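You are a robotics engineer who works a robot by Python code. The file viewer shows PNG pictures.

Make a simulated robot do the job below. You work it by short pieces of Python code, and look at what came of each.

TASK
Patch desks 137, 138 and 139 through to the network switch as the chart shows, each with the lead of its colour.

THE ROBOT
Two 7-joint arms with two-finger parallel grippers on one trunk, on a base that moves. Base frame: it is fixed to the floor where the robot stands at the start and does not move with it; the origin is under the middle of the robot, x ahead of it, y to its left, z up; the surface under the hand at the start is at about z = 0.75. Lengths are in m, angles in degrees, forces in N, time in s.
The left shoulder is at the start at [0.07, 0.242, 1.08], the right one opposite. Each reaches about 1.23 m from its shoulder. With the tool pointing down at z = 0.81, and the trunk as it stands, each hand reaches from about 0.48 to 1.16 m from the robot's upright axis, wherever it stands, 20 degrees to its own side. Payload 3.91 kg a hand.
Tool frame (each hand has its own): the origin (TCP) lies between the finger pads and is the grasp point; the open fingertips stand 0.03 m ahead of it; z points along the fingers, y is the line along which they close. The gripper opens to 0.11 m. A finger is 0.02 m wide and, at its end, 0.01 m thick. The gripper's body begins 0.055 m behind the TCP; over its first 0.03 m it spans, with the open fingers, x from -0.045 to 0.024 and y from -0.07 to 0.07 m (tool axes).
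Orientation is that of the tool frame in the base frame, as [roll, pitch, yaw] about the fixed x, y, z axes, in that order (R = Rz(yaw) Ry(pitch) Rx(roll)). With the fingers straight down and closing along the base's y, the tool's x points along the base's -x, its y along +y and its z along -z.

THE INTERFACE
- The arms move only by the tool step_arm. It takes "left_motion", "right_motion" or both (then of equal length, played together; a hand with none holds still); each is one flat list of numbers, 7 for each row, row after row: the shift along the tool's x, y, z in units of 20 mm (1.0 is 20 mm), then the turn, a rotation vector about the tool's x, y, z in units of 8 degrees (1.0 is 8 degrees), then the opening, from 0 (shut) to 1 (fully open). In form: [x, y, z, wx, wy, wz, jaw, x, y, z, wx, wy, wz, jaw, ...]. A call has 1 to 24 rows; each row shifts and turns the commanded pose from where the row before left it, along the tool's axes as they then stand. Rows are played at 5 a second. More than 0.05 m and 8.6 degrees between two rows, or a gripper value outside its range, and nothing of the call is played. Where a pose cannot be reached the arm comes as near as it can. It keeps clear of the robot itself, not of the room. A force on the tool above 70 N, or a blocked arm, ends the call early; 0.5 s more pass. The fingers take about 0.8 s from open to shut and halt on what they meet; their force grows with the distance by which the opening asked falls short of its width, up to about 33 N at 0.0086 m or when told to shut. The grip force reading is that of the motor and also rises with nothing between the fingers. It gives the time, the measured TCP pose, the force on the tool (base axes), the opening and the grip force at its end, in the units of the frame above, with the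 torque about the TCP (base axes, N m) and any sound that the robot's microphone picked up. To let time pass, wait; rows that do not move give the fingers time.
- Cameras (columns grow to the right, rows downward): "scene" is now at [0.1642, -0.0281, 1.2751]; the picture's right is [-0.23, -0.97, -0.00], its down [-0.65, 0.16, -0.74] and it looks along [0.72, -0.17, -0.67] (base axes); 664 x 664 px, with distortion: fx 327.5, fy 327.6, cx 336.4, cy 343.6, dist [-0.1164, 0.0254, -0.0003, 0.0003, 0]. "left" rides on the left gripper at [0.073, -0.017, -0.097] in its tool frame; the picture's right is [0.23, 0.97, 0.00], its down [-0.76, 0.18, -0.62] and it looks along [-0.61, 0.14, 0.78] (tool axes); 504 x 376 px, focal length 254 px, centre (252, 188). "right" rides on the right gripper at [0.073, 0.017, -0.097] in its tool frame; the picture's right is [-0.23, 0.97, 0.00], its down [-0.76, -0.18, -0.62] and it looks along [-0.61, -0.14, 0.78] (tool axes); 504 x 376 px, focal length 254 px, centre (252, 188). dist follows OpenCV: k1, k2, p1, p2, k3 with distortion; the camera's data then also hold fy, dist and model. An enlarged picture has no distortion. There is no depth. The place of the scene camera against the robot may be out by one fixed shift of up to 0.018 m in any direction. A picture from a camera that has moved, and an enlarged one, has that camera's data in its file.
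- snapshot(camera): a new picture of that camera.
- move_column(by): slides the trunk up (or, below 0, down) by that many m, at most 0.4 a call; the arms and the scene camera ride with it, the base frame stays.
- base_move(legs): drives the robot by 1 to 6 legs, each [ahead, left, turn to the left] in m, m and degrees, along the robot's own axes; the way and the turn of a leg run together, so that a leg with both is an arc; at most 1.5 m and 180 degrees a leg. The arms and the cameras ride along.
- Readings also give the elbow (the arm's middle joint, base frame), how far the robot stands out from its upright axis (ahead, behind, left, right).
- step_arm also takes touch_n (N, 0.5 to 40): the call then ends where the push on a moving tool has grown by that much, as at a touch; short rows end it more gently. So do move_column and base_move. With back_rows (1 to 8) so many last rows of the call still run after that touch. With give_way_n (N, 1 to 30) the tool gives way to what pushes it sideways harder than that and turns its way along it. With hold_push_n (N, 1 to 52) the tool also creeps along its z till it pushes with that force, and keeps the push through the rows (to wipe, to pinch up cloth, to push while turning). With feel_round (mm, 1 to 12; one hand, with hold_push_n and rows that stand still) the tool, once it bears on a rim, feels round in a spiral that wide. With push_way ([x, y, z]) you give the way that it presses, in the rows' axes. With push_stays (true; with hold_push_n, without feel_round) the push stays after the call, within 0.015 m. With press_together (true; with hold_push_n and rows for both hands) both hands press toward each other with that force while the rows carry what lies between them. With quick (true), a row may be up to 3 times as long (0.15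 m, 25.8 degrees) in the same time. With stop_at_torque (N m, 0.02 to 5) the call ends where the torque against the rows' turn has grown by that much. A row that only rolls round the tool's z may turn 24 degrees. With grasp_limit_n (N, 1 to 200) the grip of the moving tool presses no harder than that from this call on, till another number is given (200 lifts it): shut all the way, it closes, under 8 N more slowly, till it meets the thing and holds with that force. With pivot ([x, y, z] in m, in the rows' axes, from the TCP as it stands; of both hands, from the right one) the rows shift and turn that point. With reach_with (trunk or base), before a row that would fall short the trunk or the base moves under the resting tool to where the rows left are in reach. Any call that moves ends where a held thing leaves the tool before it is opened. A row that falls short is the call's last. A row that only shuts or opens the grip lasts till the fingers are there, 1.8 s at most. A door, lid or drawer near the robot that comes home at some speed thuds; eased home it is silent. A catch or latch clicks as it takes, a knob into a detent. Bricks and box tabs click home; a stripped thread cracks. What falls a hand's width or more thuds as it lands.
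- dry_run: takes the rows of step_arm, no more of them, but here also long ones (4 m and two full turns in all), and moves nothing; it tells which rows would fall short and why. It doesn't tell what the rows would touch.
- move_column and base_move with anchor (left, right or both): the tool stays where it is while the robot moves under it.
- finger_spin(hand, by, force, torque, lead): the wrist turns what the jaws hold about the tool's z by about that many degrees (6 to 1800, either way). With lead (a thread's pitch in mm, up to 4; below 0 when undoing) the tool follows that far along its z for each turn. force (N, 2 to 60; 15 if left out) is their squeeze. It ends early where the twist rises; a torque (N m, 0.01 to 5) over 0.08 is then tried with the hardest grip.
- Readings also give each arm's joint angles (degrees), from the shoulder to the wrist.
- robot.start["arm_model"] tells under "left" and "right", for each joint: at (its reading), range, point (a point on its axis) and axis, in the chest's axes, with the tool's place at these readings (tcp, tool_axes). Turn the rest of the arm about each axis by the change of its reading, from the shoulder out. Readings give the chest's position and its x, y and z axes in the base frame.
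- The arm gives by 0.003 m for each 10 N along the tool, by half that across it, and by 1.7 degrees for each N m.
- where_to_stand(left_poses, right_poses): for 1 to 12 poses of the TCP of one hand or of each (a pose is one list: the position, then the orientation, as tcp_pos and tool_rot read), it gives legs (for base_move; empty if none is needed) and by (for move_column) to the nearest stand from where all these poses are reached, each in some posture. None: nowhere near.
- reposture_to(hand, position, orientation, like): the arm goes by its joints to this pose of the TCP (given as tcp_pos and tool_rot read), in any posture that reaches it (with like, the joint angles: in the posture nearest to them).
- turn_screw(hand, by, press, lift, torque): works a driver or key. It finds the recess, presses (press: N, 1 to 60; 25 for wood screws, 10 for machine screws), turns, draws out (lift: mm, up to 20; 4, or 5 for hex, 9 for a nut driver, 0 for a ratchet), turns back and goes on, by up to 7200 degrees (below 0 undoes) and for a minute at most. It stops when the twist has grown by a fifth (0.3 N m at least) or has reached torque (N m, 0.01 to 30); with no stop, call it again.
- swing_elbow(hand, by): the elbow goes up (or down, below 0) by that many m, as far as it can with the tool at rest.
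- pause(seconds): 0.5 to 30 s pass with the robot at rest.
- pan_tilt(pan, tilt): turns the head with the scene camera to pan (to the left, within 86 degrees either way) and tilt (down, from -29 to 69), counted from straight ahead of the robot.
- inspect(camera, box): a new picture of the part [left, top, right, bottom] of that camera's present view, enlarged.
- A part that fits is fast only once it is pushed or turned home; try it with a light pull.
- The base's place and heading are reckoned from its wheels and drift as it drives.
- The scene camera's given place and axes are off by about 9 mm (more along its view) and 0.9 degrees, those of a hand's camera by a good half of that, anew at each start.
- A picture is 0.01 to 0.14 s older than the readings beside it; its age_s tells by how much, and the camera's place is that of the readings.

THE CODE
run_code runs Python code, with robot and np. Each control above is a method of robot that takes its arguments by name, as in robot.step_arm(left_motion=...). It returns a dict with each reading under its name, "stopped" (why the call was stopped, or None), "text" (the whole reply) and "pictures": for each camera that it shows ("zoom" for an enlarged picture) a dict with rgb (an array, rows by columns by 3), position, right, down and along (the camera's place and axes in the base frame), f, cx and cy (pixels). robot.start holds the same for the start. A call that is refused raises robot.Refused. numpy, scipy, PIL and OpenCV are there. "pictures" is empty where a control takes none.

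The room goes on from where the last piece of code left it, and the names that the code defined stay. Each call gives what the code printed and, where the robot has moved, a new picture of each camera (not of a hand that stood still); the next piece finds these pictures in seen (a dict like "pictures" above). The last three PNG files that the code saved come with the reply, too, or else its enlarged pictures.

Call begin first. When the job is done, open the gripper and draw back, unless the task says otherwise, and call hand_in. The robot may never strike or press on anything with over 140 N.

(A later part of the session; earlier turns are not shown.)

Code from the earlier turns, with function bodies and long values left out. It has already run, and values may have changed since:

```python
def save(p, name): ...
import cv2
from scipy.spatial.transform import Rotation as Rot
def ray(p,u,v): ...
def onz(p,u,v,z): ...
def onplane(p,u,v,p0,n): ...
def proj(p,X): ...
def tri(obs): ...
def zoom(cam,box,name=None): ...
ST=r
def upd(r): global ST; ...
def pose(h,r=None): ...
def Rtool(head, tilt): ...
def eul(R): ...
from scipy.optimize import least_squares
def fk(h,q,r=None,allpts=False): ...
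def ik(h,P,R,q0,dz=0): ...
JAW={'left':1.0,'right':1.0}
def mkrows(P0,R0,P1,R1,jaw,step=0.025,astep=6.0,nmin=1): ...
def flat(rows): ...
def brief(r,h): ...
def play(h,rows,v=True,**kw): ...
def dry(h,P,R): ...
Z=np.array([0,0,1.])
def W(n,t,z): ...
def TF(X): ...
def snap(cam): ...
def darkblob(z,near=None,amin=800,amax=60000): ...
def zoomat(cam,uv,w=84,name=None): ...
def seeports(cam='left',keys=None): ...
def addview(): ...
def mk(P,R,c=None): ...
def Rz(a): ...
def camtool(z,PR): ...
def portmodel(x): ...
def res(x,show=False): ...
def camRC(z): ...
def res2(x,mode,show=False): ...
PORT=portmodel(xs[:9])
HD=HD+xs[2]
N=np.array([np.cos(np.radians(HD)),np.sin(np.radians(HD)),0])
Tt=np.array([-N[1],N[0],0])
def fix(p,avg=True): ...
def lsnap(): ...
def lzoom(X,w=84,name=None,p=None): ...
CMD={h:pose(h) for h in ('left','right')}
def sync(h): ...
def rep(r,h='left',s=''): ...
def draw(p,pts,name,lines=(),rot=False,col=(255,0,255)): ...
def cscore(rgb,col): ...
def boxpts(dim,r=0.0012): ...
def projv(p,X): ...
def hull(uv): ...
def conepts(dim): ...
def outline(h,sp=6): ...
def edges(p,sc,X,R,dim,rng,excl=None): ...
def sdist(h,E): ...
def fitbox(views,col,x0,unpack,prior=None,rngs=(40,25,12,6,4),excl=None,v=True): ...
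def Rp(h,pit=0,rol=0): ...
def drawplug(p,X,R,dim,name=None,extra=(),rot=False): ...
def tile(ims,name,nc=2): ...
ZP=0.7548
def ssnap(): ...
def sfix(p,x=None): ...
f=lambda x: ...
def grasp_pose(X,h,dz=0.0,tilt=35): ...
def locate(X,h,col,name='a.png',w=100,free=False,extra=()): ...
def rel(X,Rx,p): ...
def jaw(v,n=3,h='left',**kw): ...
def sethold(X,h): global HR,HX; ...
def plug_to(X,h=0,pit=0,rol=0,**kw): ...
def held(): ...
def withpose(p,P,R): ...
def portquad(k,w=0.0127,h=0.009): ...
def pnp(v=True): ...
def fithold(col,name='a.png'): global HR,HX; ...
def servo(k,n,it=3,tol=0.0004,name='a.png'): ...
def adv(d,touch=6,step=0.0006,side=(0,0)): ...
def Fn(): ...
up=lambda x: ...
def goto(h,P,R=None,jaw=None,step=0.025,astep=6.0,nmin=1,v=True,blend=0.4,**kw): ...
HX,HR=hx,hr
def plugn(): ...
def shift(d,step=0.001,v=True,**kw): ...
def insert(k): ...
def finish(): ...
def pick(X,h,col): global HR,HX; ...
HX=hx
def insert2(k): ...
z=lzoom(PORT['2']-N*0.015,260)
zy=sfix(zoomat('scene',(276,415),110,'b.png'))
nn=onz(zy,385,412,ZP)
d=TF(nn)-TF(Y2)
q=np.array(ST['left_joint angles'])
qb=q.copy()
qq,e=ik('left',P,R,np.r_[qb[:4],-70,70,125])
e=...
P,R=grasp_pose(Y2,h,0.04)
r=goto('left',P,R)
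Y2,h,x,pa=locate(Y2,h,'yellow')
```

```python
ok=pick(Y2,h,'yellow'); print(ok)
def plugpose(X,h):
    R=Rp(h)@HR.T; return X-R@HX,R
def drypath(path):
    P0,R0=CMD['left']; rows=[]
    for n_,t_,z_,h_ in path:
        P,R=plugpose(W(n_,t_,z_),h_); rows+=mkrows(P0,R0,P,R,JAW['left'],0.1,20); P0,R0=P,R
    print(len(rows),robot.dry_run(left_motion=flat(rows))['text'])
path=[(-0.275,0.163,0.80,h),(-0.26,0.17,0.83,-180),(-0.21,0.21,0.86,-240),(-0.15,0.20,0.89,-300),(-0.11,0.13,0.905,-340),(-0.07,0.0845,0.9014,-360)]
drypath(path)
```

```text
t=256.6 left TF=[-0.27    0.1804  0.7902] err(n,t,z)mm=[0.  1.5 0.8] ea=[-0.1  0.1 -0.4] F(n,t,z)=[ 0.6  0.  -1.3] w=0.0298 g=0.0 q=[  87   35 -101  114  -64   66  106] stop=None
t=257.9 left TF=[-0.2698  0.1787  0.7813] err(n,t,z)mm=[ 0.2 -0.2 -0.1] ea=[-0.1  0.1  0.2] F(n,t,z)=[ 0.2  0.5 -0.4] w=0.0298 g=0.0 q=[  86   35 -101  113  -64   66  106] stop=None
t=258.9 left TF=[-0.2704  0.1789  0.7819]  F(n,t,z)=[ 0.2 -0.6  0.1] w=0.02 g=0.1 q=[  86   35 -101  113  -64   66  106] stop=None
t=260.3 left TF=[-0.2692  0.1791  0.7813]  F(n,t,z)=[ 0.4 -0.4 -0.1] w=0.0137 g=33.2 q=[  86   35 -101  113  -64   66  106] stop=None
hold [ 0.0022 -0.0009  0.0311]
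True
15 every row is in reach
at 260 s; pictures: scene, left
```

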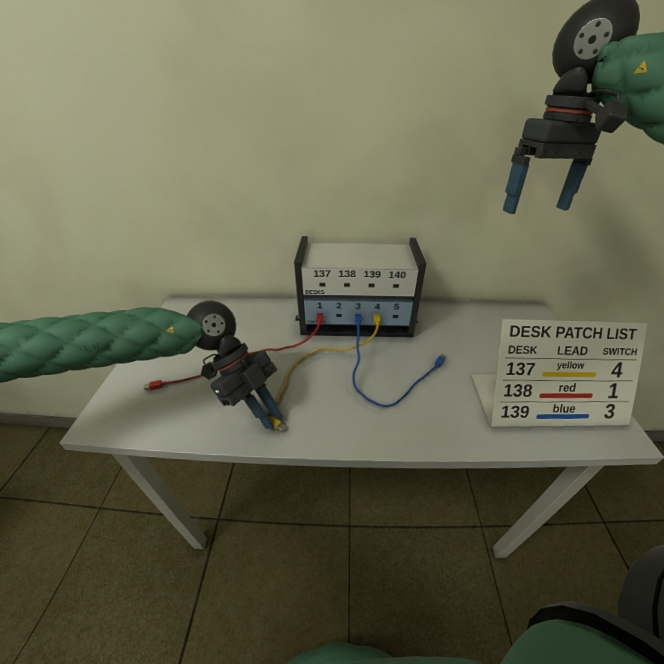

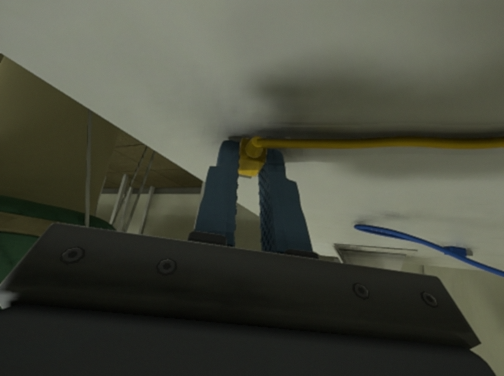

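```python
def carry(path):
    ims=[]
    for n_,t_,z_,h_ in path:
        r=plug_to(W(n_,t_,z_),h_,step=0.012,astep=5,touch_n=5)
        ims.append(cv2.resize(r['pictures']['scene']['rgb'][180:480,90:500],None,fx=1.2,fy=1.2) if 'scene' in r['pictures'] else None)
        if r['stopped']: break
    ims=[i for i in ims if i is not None]
    if ims: tile(ims,'c.png',2)
    return not r['stopped']
if carry(path):
    upd(robot.pause(seconds=0.6)); hx,hr=fithold('yellow'); print(hx)
```

```text
t=262.6 left TF=[-0.2664  0.1763  0.8273] err(n,t,z)mm=[-1.1  0.5  0.6] ea=[ 0.1 -0.   0.2] F(n,t,z)=[ 0.4  1.5 -0.4] w=0.0137 g=33.0 q=[ 89  35 -99 114 -62  68 108] stop=None
t=265.4 left TF=[-0.2428  0.1685  0.8575] err(n,t,z)mm=[ 1.1 -0.6  0.8] ea=[ 0.2 -0.3  0. ] F(n,t,z)=[-0.2  0.3  0.1] w=0.0137 g=33.2 q=[ 90  22 -97 104 -61  99  63] stop=None
t=268.7 left TF=[-0.203   0.1954  0.8861] err(n,t,z)mm=[-0.2 -0.3 -0.6] ea=[0.2 0.3 0.2] F(n,t,z)=[-0.8  0.1  0. ] w=0.0137 g=33.1 q=[ 109   12 -114  104  -73  101    5] stop=None
t=271.8 left TF=[-0.1592  0.186   0.9158] err(n,t,z)mm=[-0.4 -0.5 -0.9] ea=[ 0.  -0.3 -0.1] F(n,t,z)=[ 0.2 -0.2 -0.5] w=0.0138 g=33.4 q=[ 113   14 -114  113 -101   90  -43] stop=None
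t=275.8 left TF=[-0.1241  0.1238  0.9298] err(n,t,z)mm=[ 1.3 -1.5 -1.9] ea=[-0.1  0.2  0.1] F(n,t,z)=[-0.9 -0.4  0.3] w=0.0138 g=33.3 q=[ 114   15 -112  115 -112   73  -73] stop=None
t=278.5 left TF=[-0.0856  0.0844  0.9292] err(n,t,z)mm=[ 0.4 -1.   1.1] ea=[ 0.  -0.2 -0.2] F(n,t,z)=[ 0.4 -0.3  0.3] w=0.0138 g=33.4 q=[ 112   14 -112  110 -113   61  -92] stop=None
fit rms 0.83 n [60]
hold corr [ 0.53  0.19  0.44 -0.04 -0.48 -0.03]
[ 0.0015 -0.0007  0.031 ]
at 279 s; pictures: scene, left, a.png
```

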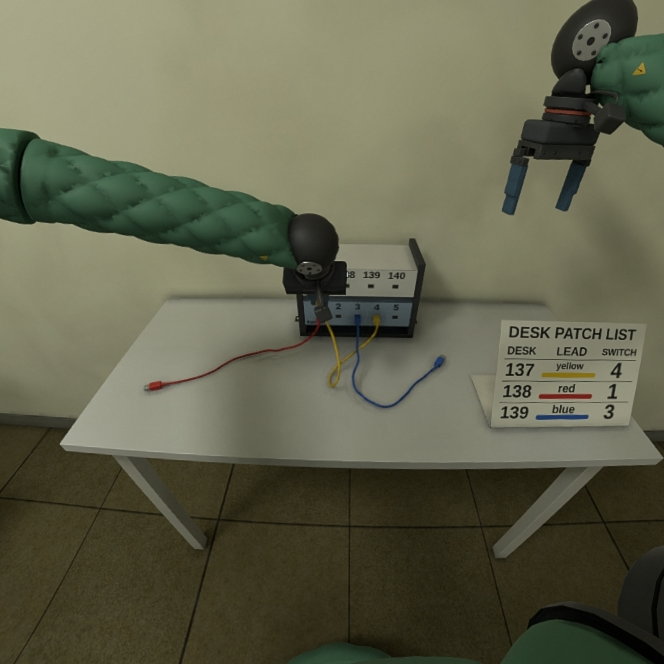

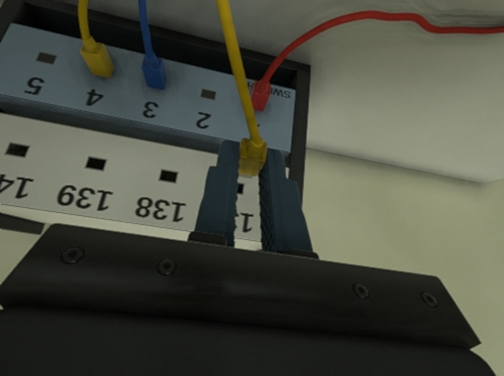

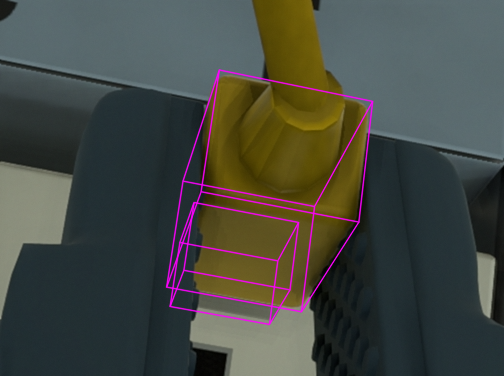

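```python
HX=hx
servo('137',-0.031,it=4)
```

```text
pnp [('2', np.float64(1.04)), ('5', np.float64(1.04))] [-0.24  0.69 -0.34  0.    0.04  0.03] max res 0.3
 plug err mm [37.82  0.   -0.94] deg [-0.05  0.17  0.08]
pnp [('2', np.float64(1.04)), ('5', np.float64(1.04))] [ 0.36  0.59  0.29 -0.04 -0.    0.06] max res 0.2
 plug err mm [-0.05  0.37 -0.49] deg [-0.04  0.18  0.08]
pnp [('2', np.float64(1.04)), ('5', np.float64(1.04))] [ 0.81  0.55  0.77 -0.05 -0.04  0.07] max res 0.2
 plug err mm [-0.15  0.05  0.11] deg [-0.08  0.21  0.03]
at 284 s; pictures: scene, left, a.png
```

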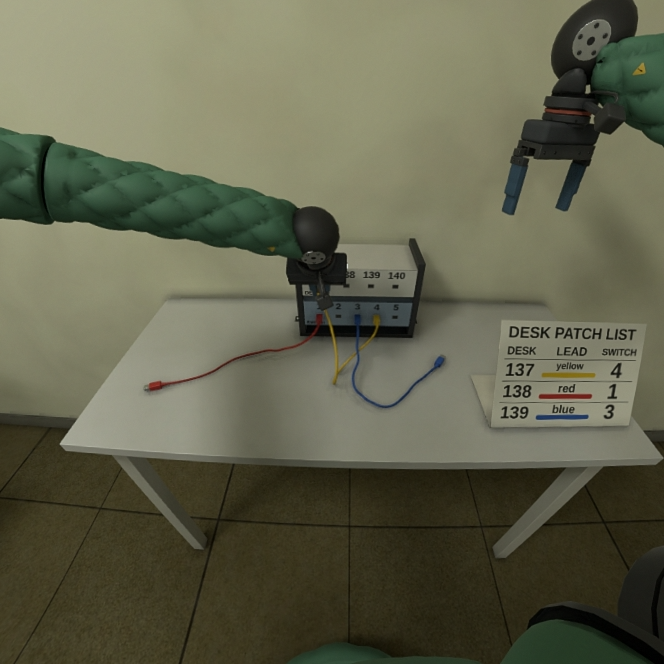

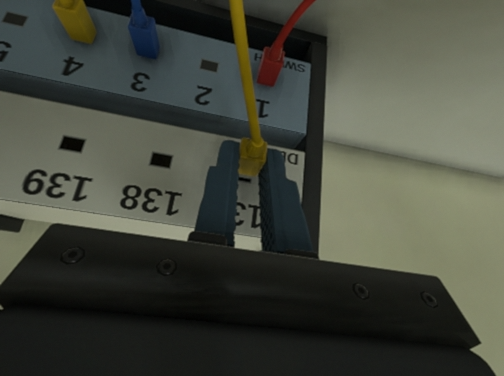

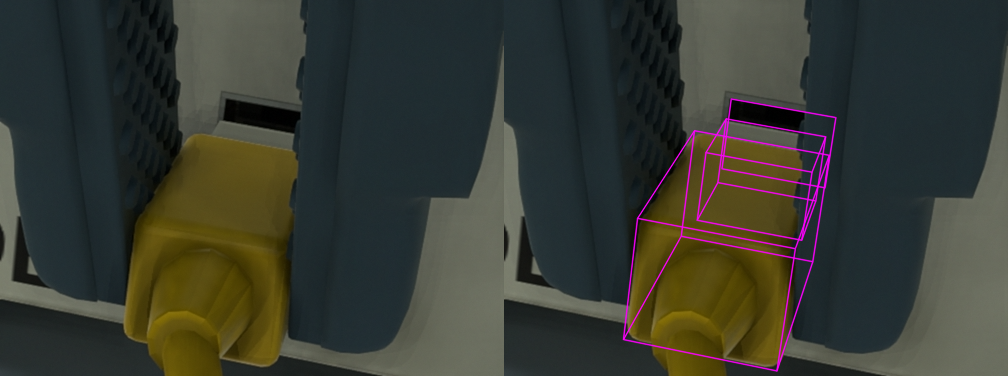

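```python
print(insert('137'))
```

```text
t=286.9 plug=[-26.3  85.9 902.5] F=[-0.9 -0.5  0. ] w=0.0137
t=289.4 plug=[-21.7  85.5 902.7] F=[-4.4 -1.6 -1.9] w=0.0137
t=290.9 plug=[-20.2  85.2 900.7] F=[-3.4 -1.5 -1.4] w=0.0137
t=292.5 plug=[-17.6  85.4 901.3] F=[-6.1 -1.4 -1.1] w=0.0137
t=294.0 plug=[-18.7  85.1 901.7] F=[-9.6 -0.2 -2. ] w=0.0137
t=295.3 plug=[-17.1  84.6 901.7] F=[-11.8  -1.    0.1] w=0.0137
  >> ['heard: snap']
t=296.9 plug=[-14.5  84.7 902.2] F=[-8.9 -0.7  1.2] w=0.0137
t=298.2 plug=[-12.4  84.3 902.4] F=[-12.4  -0.3   0.1] w=0.0137
t=299.6 plug=[-12.4  84.2 902.5] F=[-17.5   0.1   0.6] w=0.0137
pnp [('2', np.float64(1.04))] [ 0.52  0.42  0.28  0.02 -0.03  0.01] max res 0.1
 plug err mm [-0.64 -0.17 -0.66] deg [-0.14 -0.87  0.09]
True
at 300 s; pictures: scene, left, a.png
```

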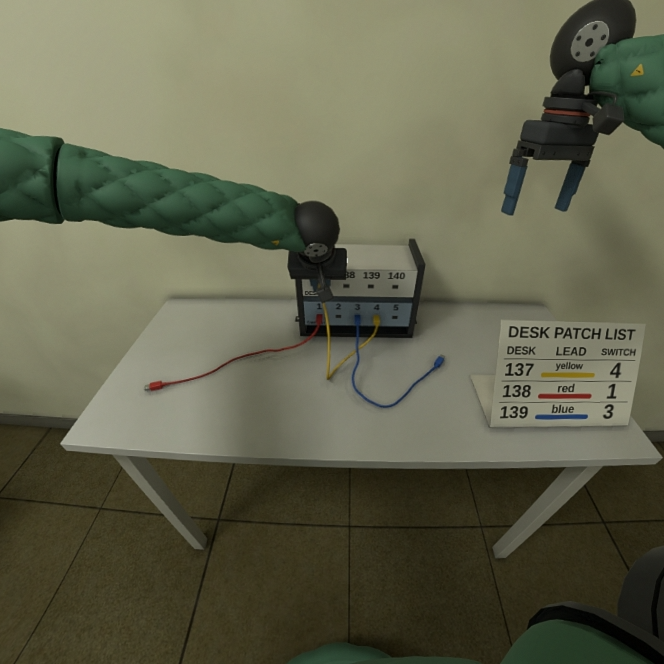

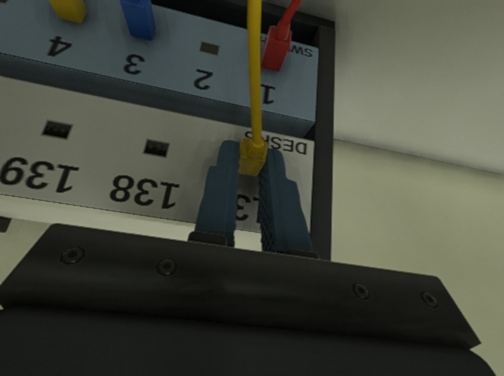

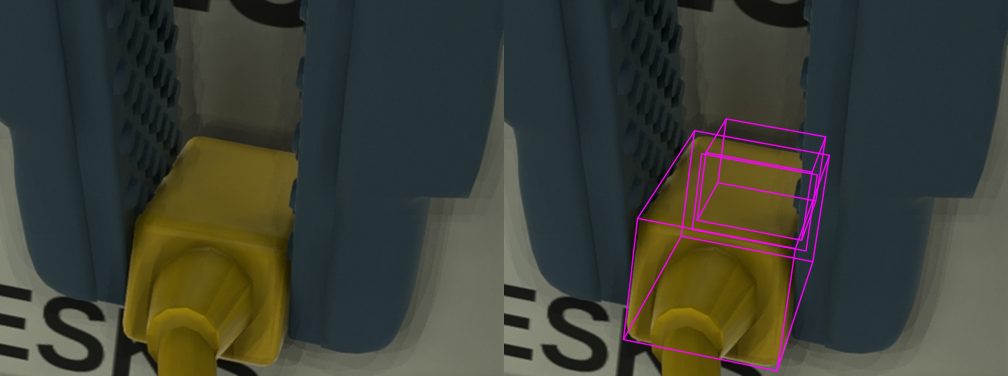

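```python
finish()
r=goto('left',W(-0.10,0.085,0.98),Rtool(HD,30),jaw=0.4); upd(robot.pause(seconds=0.5))
z=lzoom(PORT['137']-N*0.015,100); save({'rgb':z['rgb'][::-1,::-1]},'a.png')
zr=sfix(zoomat('scene',(160,384),110,'b.png'))
```

```text
t=301.1 plug=[-12.4  84.3 902.3] F=[-5.1 -1.4 -1.7] w=0.0137
t=302.2 plug=[-12.4  84.2 902.3] F=[-1.9 -1.3 -2.1] w=0.0137
t=303.2 plug=[-12.4  84.2 902.3] F=[-1.4 -1.3 -2. ] w=0.0137
t=304.2 plug=[-12.4  84.3 902.2] F=[ 1.5 -1.8 -1.7] w=0.0137
t=305.2 plug=[-12.3  84.3 902.2] F=[ 5.  -2.2 -1.6] w=0.0137
pull test True
t=307.0 plug=[-12.3  84.3 902.5] F=[-10.5  -1.   -0.9] w=0.0137
t=308.5 plug=[-12.3  84.2 902.4] F=[-2.   1.7 -4.6] w=0.0137
t=310.5 left TF=[-0.0287  0.0849  0.9288]  F(n,t,z)=[-0.9 -1.1  0.5] w=0.0268 g=0.0 q=[ 110   12 -111  102 -110   59  -99] stop=None
t=312.5 left TF=[-0.0492  0.0844  0.9576] err(n,t,z)mm=[-0.4 -0.5 -1.2] ea=[-0.1 -0.5  0.2] F(n,t,z)=[ 0.1 -0.5  0.3] w=0.0268 g=0.0 q=[ 112   13 -110  105 -109   61  -98] stop=None
t=313.5 left TF=[-0.1014  0.0864  0.9794] err(n,t,z)mm=[-1.4  1.4 -0.6] ea=[-0.3 -0.2  0. ] F(n,t,z)=[-0.4 -0.4 -0.2] w=0.0436 g=0.1 q=[ 114   15 -108  110 -103   64  -99] stop=None
at 314 s; pictures: scene, left, a.png, b.png
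```

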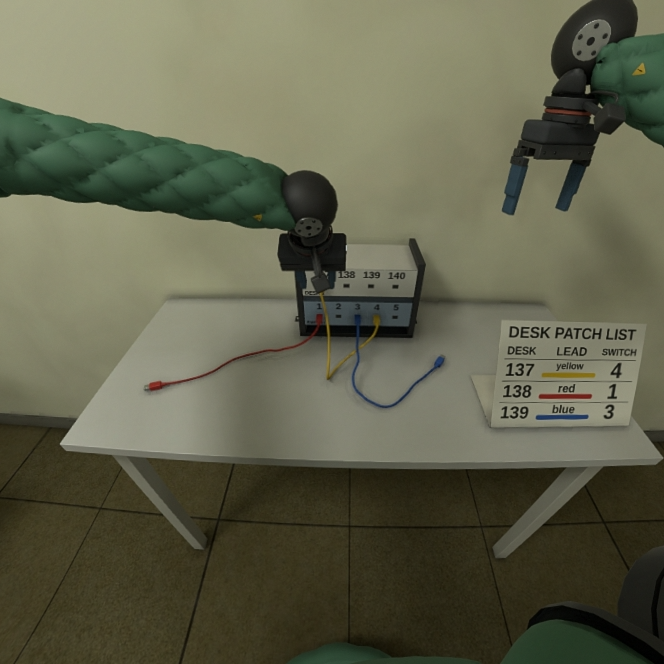

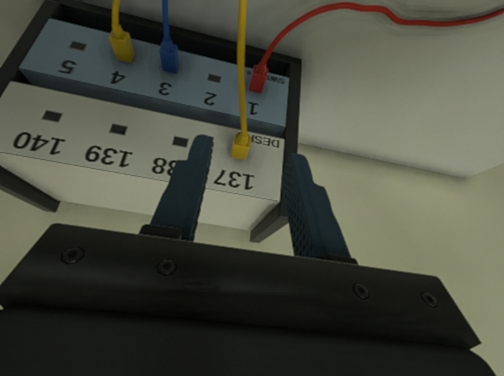

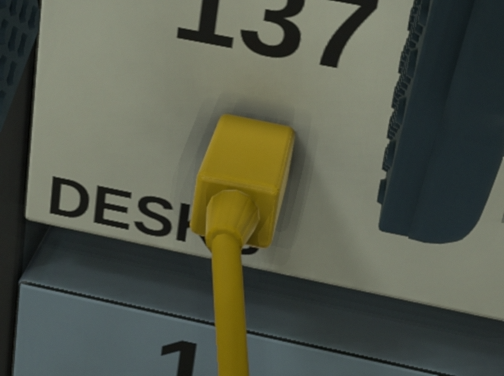

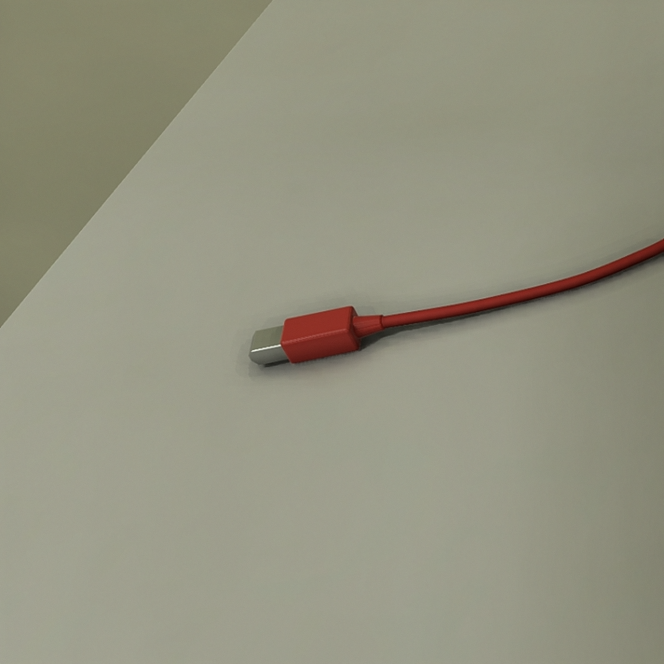

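```python
R2=onz(zr,322,335,ZP); d=TF(onz(zr,255,348,ZP))-TF(onz(zr,382,322,ZP)); h=np.degrees(np.arctan2(d[1],d[0])); print(TF(R2),h)
r=goto('left',W(-0.2,0.25,0.98),Rtool(HD+45,30),jaw=0.35)
P,R=grasp_pose(R2,h,0.0); dry('left',P,R)
P,R=grasp_pose(R2,h,0.12); r=goto('left',P,R); print(TF(r['left_elbow']))
P,R=grasp_pose(R2,h,0.04); r=goto('left',P,R); print(TF(r['left_elbow']))
R2,h,x,pa=locate(R2,h,'red')
```

```text
[-0.1911  0.4505  0.7548] 108.98165174027106
t=316.0 left TF=[-0.2008  0.252   0.9804] err(n,t,z)mm=[-0.8  2.   0.4] ea=[ 0.1 -0.3  0.1] F(n,t,z)=[-0.6  0.5 -0.4] w=0.0386 g=0.1 q=[ 121   26 -114  122  -99   82  -60] stop=None
every row is in reach
t=318.6 left TF=[-0.1861  0.4341  0.9001] err(n,t,z)mm=[-0.2 -1.3 -1.3] ea=[0.2 0.1 0.5] F(n,t,z)=[-0.8 -0.1 -0.1] w=0.0386 g=0.1 q=[ 115   30 -124  106  -87   97  -21] stop=None
[-0.498   0.6405  1.2643]
t=319.7 left TF=[-0.1858  0.4337  0.8188] err(n,t,z)mm=[ 0.1 -1.6 -2.6] ea=[-0.2 -0.1 -0.3] F(n,t,z)=[-0.2  0.7 -0.2] w=0.0386 g=0.1 q=[ 110   29 -127  106  -92   93  -19] stop=None
[-0.4763  0.6373  1.2221]
fit rms 0.4 n [94]
plug [-189.22  450.56  754.86  109.11   -0.81   -0.26]
at 320 s; pictures: scene, left, a.png
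```

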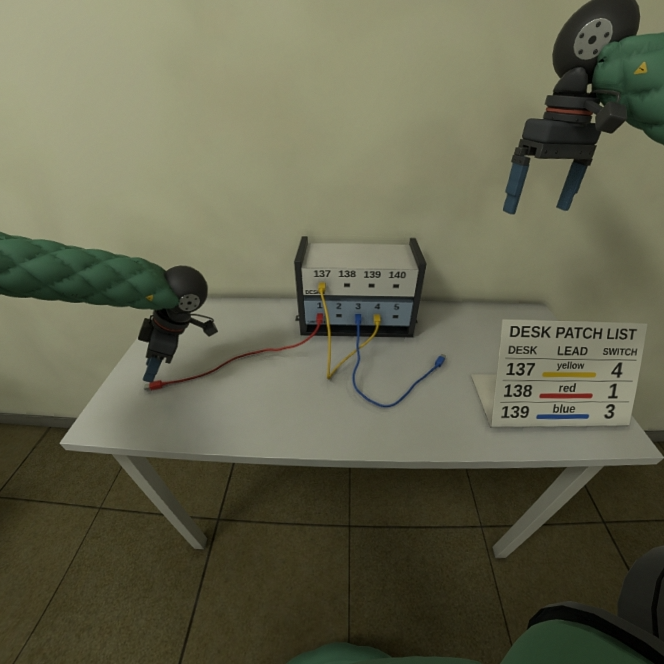

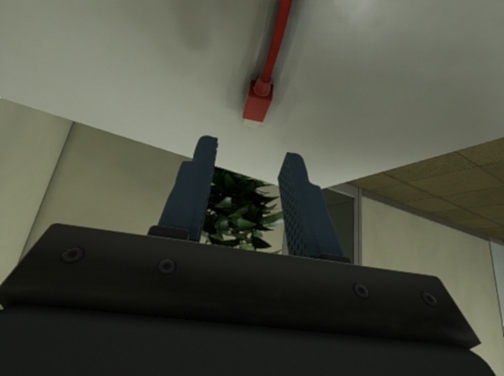

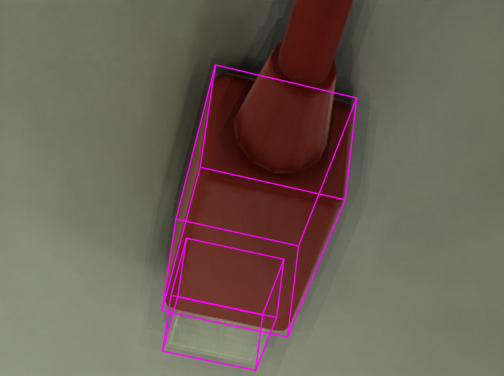

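```python
ok=pick(R2,h,'red'); print(ok)
path=[(-0.183,0.43,0.80,h),(-0.20,0.34,0.88,75),(-0.22,0.22,0.92,40),(-0.20,0.10,0.93,10)]
if ok:
    drypath(path+[(-0.15,0.03,0.925,0),(-0.07,0.0282,0.9014,0)]); carry(path)
```

```text
t=321.4 left TF=[-0.1844  0.4348  0.79  ] err(n,t,z)mm=[-0.4 -0.7  0.6] ea=[-0.2  0.   0.2] F(n,t,z)=[-0.3  0.2 -0.2] w=0.0298 g=0.1 q=[ 108   28 -128  105  -93   91  -18] stop=None
t=322.7 left TF=[-0.1837  0.4362  0.7818] err(n,t,z)mm=[0.3 0.7 0.4] ea=[-0.2  0.   0.2] F(n,t,z)=[ 0.6 -0.3  0.5] w=0.0298 g=0.1 q=[ 107   28 -128  104  -93   91  -18] stop=None
t=323.5 left TF=[-0.1847  0.4345  0.7812]  F(n,t,z)=[-0.1  0.5 -0.4] w=0.0199 g=0.1 q=[ 107   28 -128  104  -93   91  -18] stop=None
t=324.7 left TF=[-0.1845  0.4345  0.7817]  F(n,t,z)=[-0.7 -0.8  0.3] w=0.0139 g=33.1 q=[ 107   28 -128  104  -93   91  -18] stop=None
hold [ 0.0021 -0.0009  0.0311]
True
9 every row is in reach
t=327.2 left TF=[-0.1771  0.4141  0.8282] err(n,t,z)mm=[ 1.4 -0.4  1.5] ea=[0.  0.1 0. ] F(n,t,z)=[ 0.1  0.9 -0.4] w=0.0139 g=33.0 q=[ 110   27 -126  105  -90   94  -18] stop=None
t=332.6 left TF=[-0.2064  0.3251  0.9061] err(n,t,z)mm=[-1.4  0.5 -0.6] ea=[0.3 0.  0.1] F(n,t,z)=[-0.7 -0.8  0.2] w=0.0139 g=33.8 q=[ 117   25 -122  119  -99   90  -36] stop=None
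t=338.0 left TF=[-0.2345  0.2121  0.9464] err(n,t,z)mm=[-1.6  1.8 -0.3] ea=[ 0.1 -0.2 -0. ] F(n,t,z)=[ 0.   0.2 -0.5] w=0.0139 g=32.8 q=[ 120   22 -116  128 -106   82  -53] stop=None
t=343.1 left TF=[-0.2164  0.0977  0.9567] err(n,t,z)mm=[-0.4 -0.4 -0. ] ea=[-0.2  0.  -0.1] F(n,t,z)=[ 0.7 -0.4  0. ] w=0.0139 g=33.5 q=[ 119   16 -112  126 -112   70  -73] stop=None
at 343 s; pictures: scene, left
```

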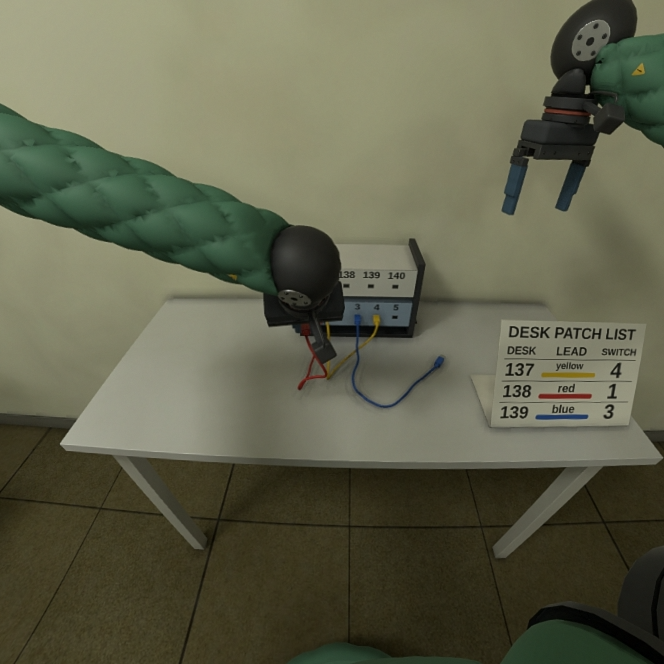

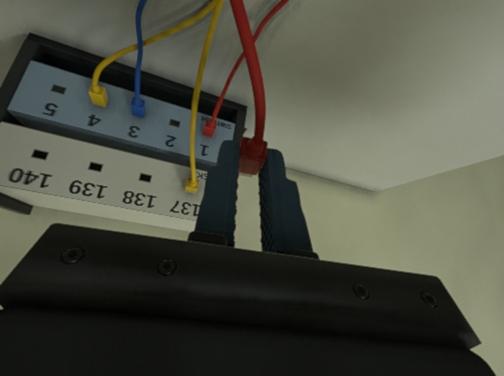

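```python
if carry([(-0.16,0.03,0.925,0),(-0.07,0.0282,0.9014,0)]):
    upd(robot.pause(seconds=0.6)); hx,hr=fithold('red','b.png'); print(hx); HX=hx
    servo('138',-0.031,it=4)
```

```text
t=346.8 left TF=[-0.1777  0.0306  0.9518] err(n,t,z)mm=[-1.6 -0.3  0.1] ea=[ 0.2  0.  -0. ] F(n,t,z)=[-0.4  0.4  0.2] w=0.0138 g=32.9 q=[ 117   10 -110  119 -112   65  -81] stop=None
t=351.0 left TF=[-0.0868  0.0289  0.9282] err(n,t,z)mm=[-0.6 -0.2  0.1] ea=[ 0.2  0.  -0. ] F(n,t,z)=[ 0.1 -0.3  0.3] w=0.0138 g=33.0 q=[ 113    8 -112  108 -112   61  -89] stop=None
fit rms 0.64 n [61]
hold corr [-0.16  0.24 -0.   -0.04 -0.08 -0.04]
[ 0.0022 -0.0007  0.031 ]
pnp [('5', np.float64(1.04))] [-0.14  0.21 -0.38  0.04  0.02 -0.01] max res 0.1
 plug err mm [39.27 -0.55 -0.33] deg [-0.16 -0.09 -0.03]
pnp [('5', np.float64(1.04))] [ 0.56  0.05  0.43 -0.02 -0.03  0.04] max res 0.1
 plug err mm [-1.64  1.03  1.02] deg [-0.12 -0.04 -0.01]
pnp [('5', np.float64(1.05))] [ 0.58  0.26  0.22  0.   -0.03  0.04] max res 0.1
 plug err mm [ 0.55 -0.04 -1.57] deg [ 0.28 -0.14  0.02]
pnp [('5', np.float64(1.03))] [ 0.15 -0.33  0.48 -0.05 -0.01  0.01] max res 0.1
 plug err mm [ 0.1  -0.34  0.74] deg [ 0.34  0.36 -0.03]
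pnp [('5', np.float64(1.04))] [-0.04 -0.12  0.08 -0.01  0.   -0.  ] max res 0.0
 plug err mm [ 0.34  0.91 -0.34] deg [-0.36 -0.28  0.12]
at 358 s; pictures: scene, left, b.png, a.png
```

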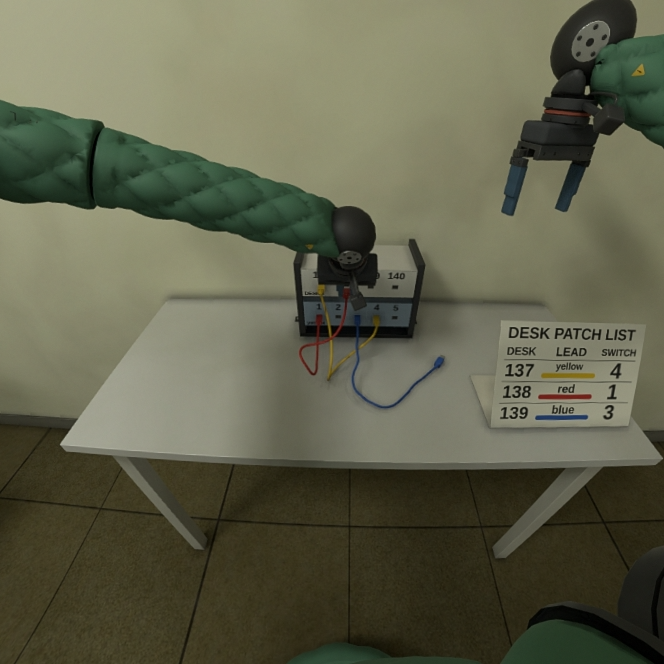

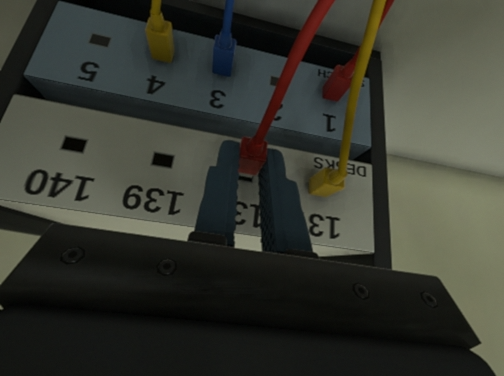

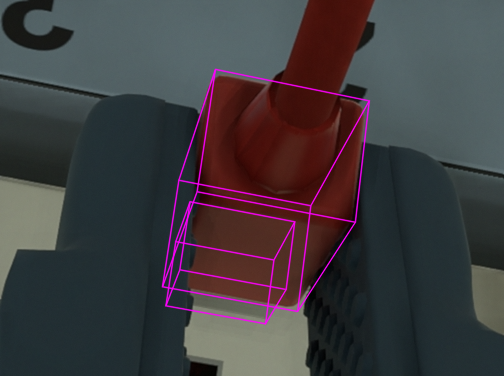

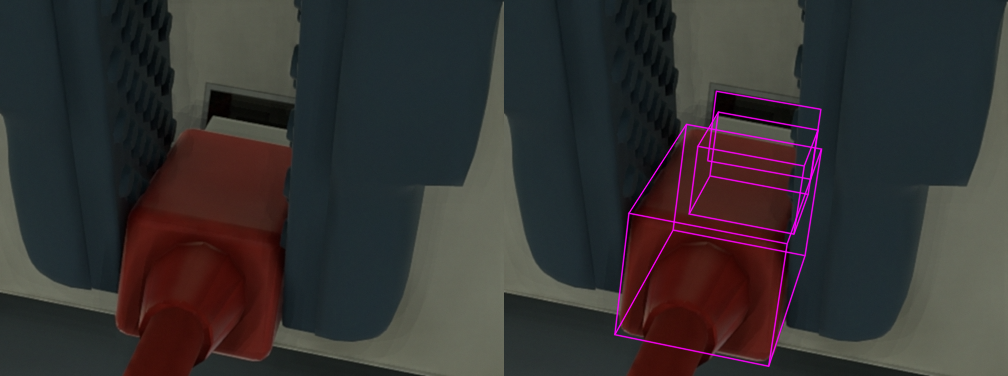

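```python
shift(Tt*0.0006-Z*0.0002)
Pn,Rn=pnp(); e=PORT['138']-(Pn+Rn@HX); print(e@N,e@Tt,e[2])
if np.hypot(e@Tt,e[2])<0.0008: print(insert('138'))
```

```text
t=358.7 plug=[-31.1  28.  901.9] F=[-0.  -1.2 -0.1] w=0.0138
pnp [('5', np.float64(1.04))] [-0.02 -0.11  0.09 -0.01  0.   -0.  ] max res 0.0
0.030981484587447195 0.0005036397868793071 -0.0006483309432140372
at 359 s; pictures: scene, 779_zoom.png, 780_zoom.png, 781_zoom.png
```

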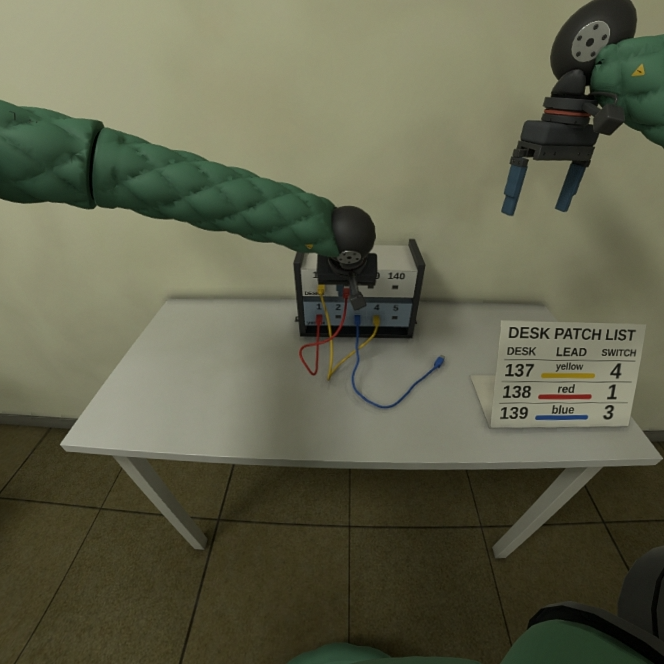

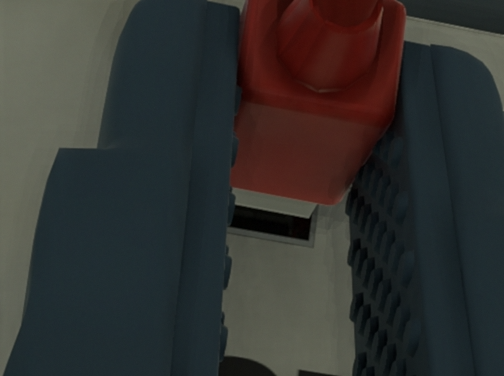

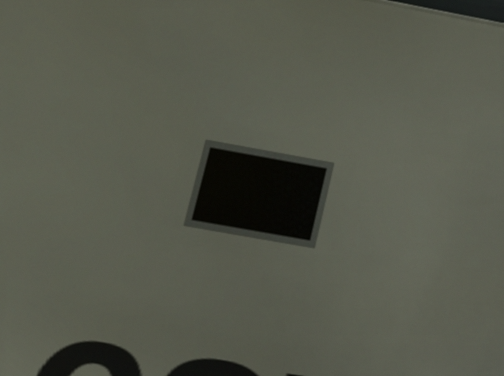

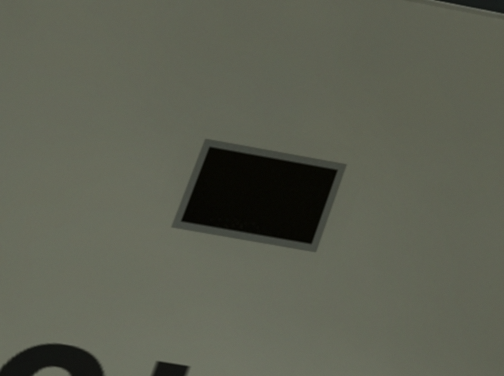

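```python
USED={'1','3','4','137'}
def pnp(v=True):
    p=lsnap(); obs=[]
    for k in PORT:
        if k in USED: continue
        uv=proj(p,PORT[k])
        if not(15<uv[0]<489 and 15<uv[1]<260): continue
        z=fix(zoomat('left',uv)); z2=dict(z); b=None
        if len(k)==3:
            a=z['rgb'].astype(np.float32); bg=np.percentile(a.mean(2),70); z2['rgb']=np.minimum(a,0.55*bg)
        b=darkblob(z2,near=proj(z,PORT[k]))
        if b is None or b[0]>40: continue
        ea=cv2.contourArea(projv(z,portquad(k)).astype(np.float32))
        if abs(b[2]/ea-1.03)<0.07: obs.append((k,z,b[1],b[2]/ea))
    def up(x): return p['P']+x[:3]/1000,Rot.from_rotvec(np.radians(x[3:])).as_matrix()@p['R']
    f=lambda x:np.concatenate([(projv(withpose(z,*up(x)),portquad(k)).mean(0)-uv)/0.5 for k,z,uv,a in obs]+[x[:3]/0.6,x[3:]/0.1])
    s=least_squares(f,np.zeros(6))
    if v: print('pnp',[(o[0],round(float(o[3]),2)) for o in obs],s.x.round(2),'max res',np.abs(s.fun[:-6]).max().round(1) if obs else None)
    return up(s.x)
def trim(k,it=3,tol=0.0005):
    for i in range(it+1):
        Pn,Rn=pnp(); e=PORT[k]-(Pn+Rn@HX); print('  off mm',np.round([e@N*1e3,e@Tt*1e3,e[2]*1e3],2))
        if np.hypot(e@Tt,e[2])<tol or i==it: break
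        shift(0.7*(Tt*(e@Tt)+Z*e[2]))
    return np.hypot(e@Tt,e[2])
if trim('138')<0.0008: print(insert('138'))
```

```text
pnp [('5', 1.04), ('139', 1.04), ('140', 1.04)] [ 0.05 -0.14 -0.04 -0.04  0.02  0.01] max res 0.2
  off mm [30.91  0.52 -0.51]
t=359.7 plug=[-30.4  28.9 901. ] F=[-0.1  0.3  0. ] w=0.0138
pnp [('5', 1.03), ('139', 1.04), ('140', 1.04)] [ 0.01  0.01  0.29 -0.01  0.02 -0.  ] max res 0.1
  off mm [30.67 -0.86  0.24]
t=360.6 plug=[-30.9  28.2 902. ] F=[ 0.3 -0.1  0.4] w=0.0138
pnp [('5', 1.05), ('139', 1.05), ('140', 1.05)] [ 0.73 -0.01  0.07  0.01  0.    0.05] max res 0.3
  off mm [30.4  -0.29 -0.06]
t=363.8 plug=[-25.1  27.4 900.9] F=[-0.3 -0.2  0.4] w=0.0138
t=366.1 plug=[-21.3  28.6 900.8] F=[-3.9 -1.3  2.3] w=0.0138
t=367.7 plug=[-19.6  28.4 900.5] F=[-3.8  1.7  2.4] w=0.0138
t=369.3 plug=[-17.7  29.9 901.7] F=[-7.3  0.7  1.6] w=0.0138
t=370.9 plug=[-17.2  29.9 901.7] F=[-8.8  1.   2.6] w=0.0138
t=372.3 plug=[-16.1  27.5 900.9] F=[-8.8 -0.1  1.9] w=0.0138
  >> ['heard: snap']
t=373.8 plug=[-12.6  28.3 902.2] F=[-11.2   0.1   0. ] w=0.0138
t=375.3 plug=[-12.5  28.3 902.3] F=[-17.1   0.6   2.3] w=0.0138
pnp [('5', 1.03), ('139', 1.02), ('140', 1.02)] [ 0.05  0.34  0.39  0.03 -0.03 -0.01] max res 0.2
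 plug err mm [-0.44 -0.02 -0.36] deg [-0.29 -0.9   0.08]
True
at 375 s; pictures: scene, left, a.png
```

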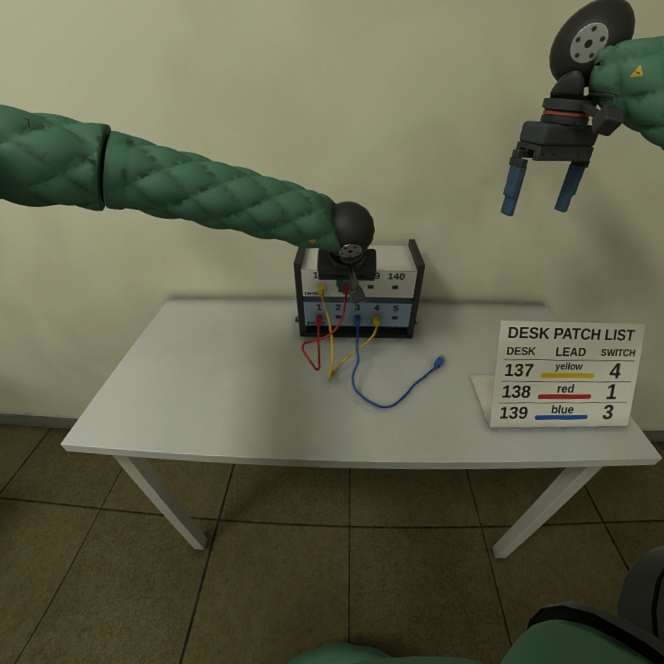

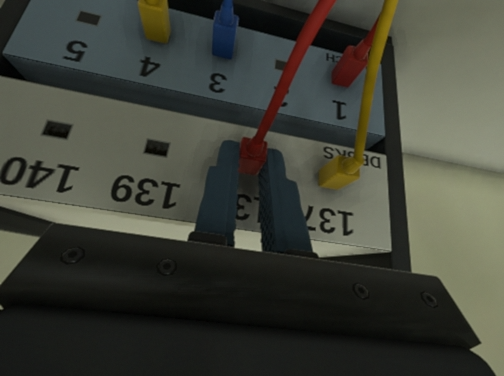

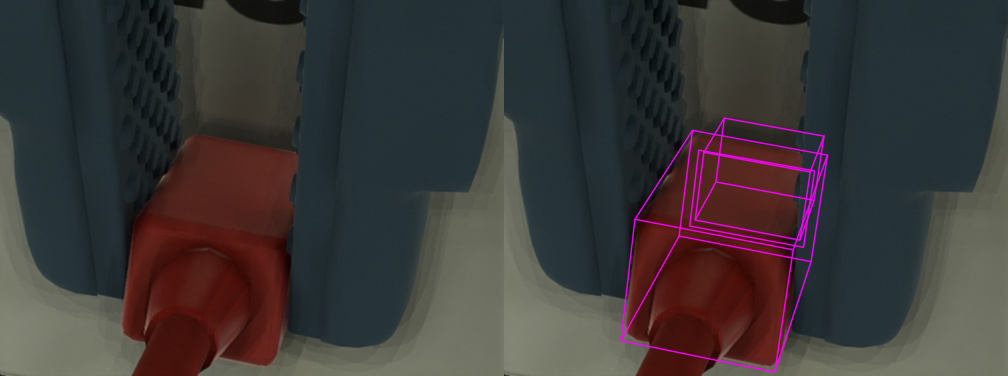

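```python
USED.add('138')
finish()
r=goto('left',W(-0.11,0.04,0.99),Rtool(HD,30),jaw=0.35); upd(robot.pause(seconds=0.5))
z=lzoom(PORT['138']-N*0.015,100); save({'rgb':z['rgb'][::-1,::-1]},'a.png')
zb=sfix(zoomat('scene',(450,365),130,'b.png'))
```

```text
t=376.8 plug=[-12.5  28.4 902.1] F=[-4.2 -1.   2.5] w=0.0138
t=377.8 plug=[-12.4  28.3 902. ] F=[-1.  -2.2  1. ] w=0.0138
t=378.8 plug=[-14.   28.5 901.6] F=[2.8 0.9 2.2] w=0.0138
pull test True
t=380.6 plug=[-14.1  28.5 901.8] F=[-11.    3.3   1.5] w=0.0138
t=382.0 plug=[-14.   28.6 901.8] F=[-3.8 -0.8 -0.1] w=0.0138
t=383.2 left TF=[-0.0271  0.0294  0.9277]  F(n,t,z)=[-0.2  0.3 -0.3] w=0.0269 g=0.0 q=[ 111    6 -112  100 -109   59  -96] stop=None
t=385.1 left TF=[-0.0471  0.029   0.9589] err(n,t,z)mm=[ 0.1 -0.4  1.2] ea=[0. 0. 0.] F(n,t,z)=[-1.  -0.4  0. ] w=0.0269 g=0.1 q=[ 114    7 -111  102 -107   60  -95] stop=None
t=386.2 left TF=[-0.1108  0.0403  0.9898] err(n,t,z)mm=[-0.8  0.3 -0.2] ea=[ 0.1 -0.  -0.2] F(n,t,z)=[-0.3 -0.6  0.2] w=0.0383 g=0.1 q=[ 117   10 -108  109 -100   64  -96] stop=None
at 387 s; pictures: scene, left, a.png, b.png
```

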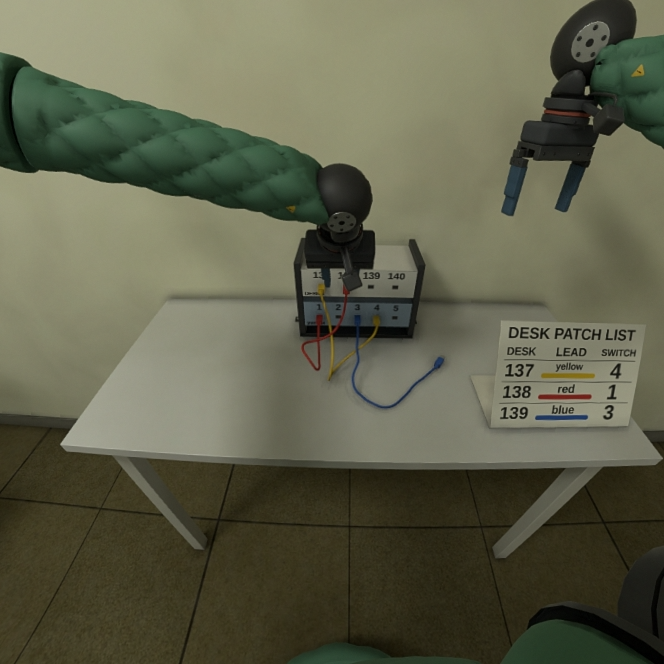

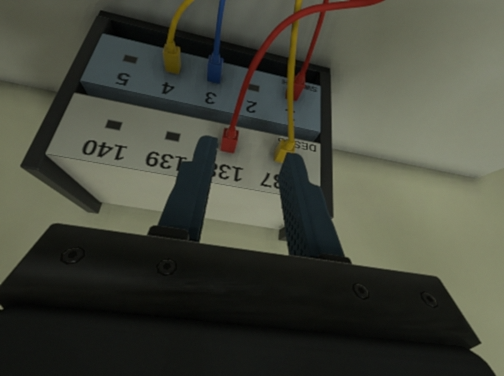

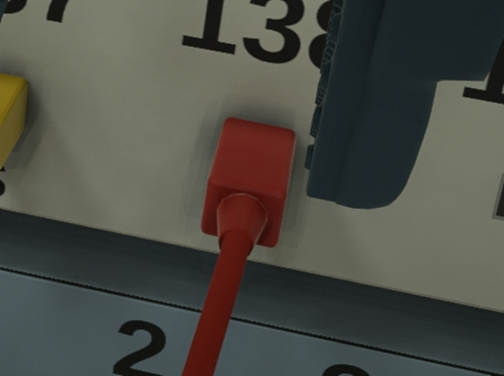

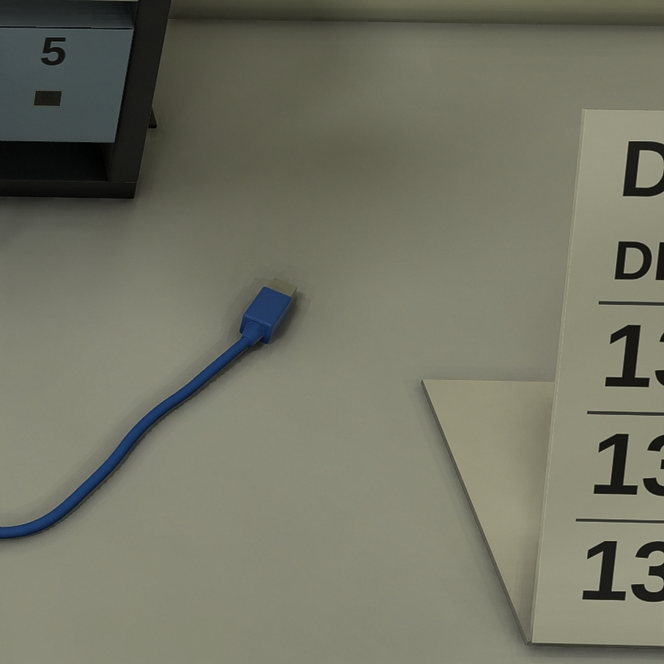

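```python
B2=onz(zb,266,315,ZP); d=TF(onz(zb,283,288,ZP))-TF(onz(zb,250,340,ZP)); h=np.degrees(np.arctan2(d[1],d[0])); print(TF(B2),h, 'chart',TF(onz(zb,421,380,.749)),TF(onz(zb,531,643,.749)))
P,R=grasp_pose(B2,h,0.0); dry('left',P,R)
P,R=grasp_pose(B2,h,0.20); r=goto('left',P,R); print(TF(r['left_elbow']))
P,R=grasp_pose(B2,h,0.04); r=goto('left',P,R,touch_n=3,step=0.01); print(TF(r['left_elbow']))
B2f,hf,x,pa=locate(B2,h,'blue')
```

```text
[-0.093  -0.1948  0.7548] -32.451765798161865 chart [-0.1296 -0.2603  0.749 ] [-0.2758 -0.2617  0.749 ]
every row is in reach
t=389.1 left TF=[-0.1071 -0.1871  0.9818] err(n,t,z)mm=[-0.6 -0.9  0.4] ea=[ 0.   0.3 -0. ] F(n,t,z)=[1.2 0.2 1.1] w=0.0383 g=0.1 q=[ 112   -6 -102   98 -101   52 -119] stop=None
[-0.3373  0.3436  1.2731]
t=396.2 left TF=[-0.1068 -0.1881  0.8224] err(n,t,z)mm=[-0.4 -1.8  1. ] ea=[0.  0.4 0. ] F(n,t,z)=[ 0.7 -0.2 -0.9] w=0.0383 g=0.1 q=[ 103   -9 -111   97 -116   47 -110] stop=None
[-0.308   0.3222  1.1812]
fit rms 1.34 n [54]
plug [ -93.12 -192.05  754.71  -29.9     0.52    1.55]
at 397 s; pictures: scene, left, a.png
```

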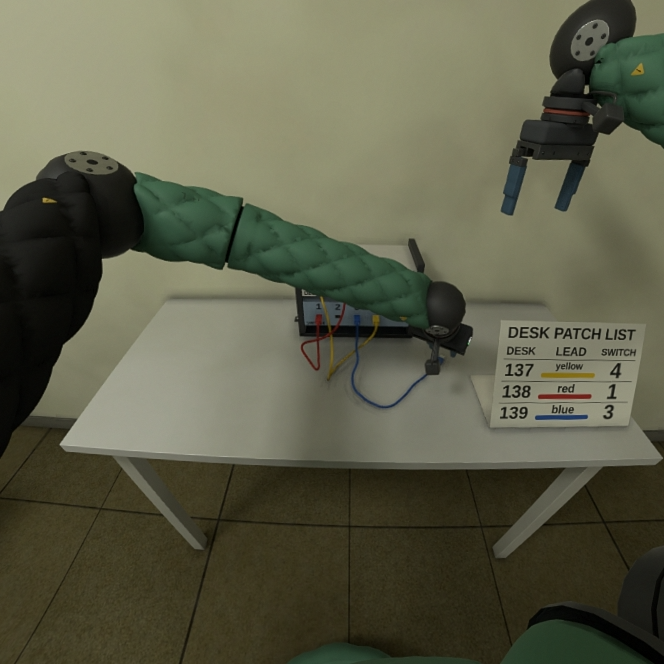

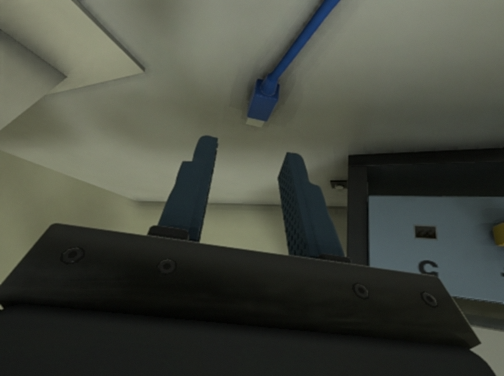

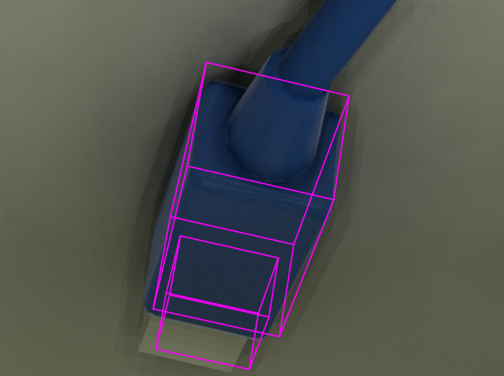

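```python
_cs=cscore
def cscore(rgb,col):
    if col=='blue2':
        a=cv2.GaussianBlur(rgb.astype(np.float32),(0,0),0.8); return (a[...,2]-a[...,0])/(a.sum(2)+15)/0.05
    return _cs(rgb,col)
B2f,hf,x,pa=locate(B2,h,'blue2')
```

```text
fit rms 0.57 n [95]
plug [ -92.23 -193.14  754.95  -34.34   -0.9    -0.9 ]
at 397 s; pictures: scene, a.png
```

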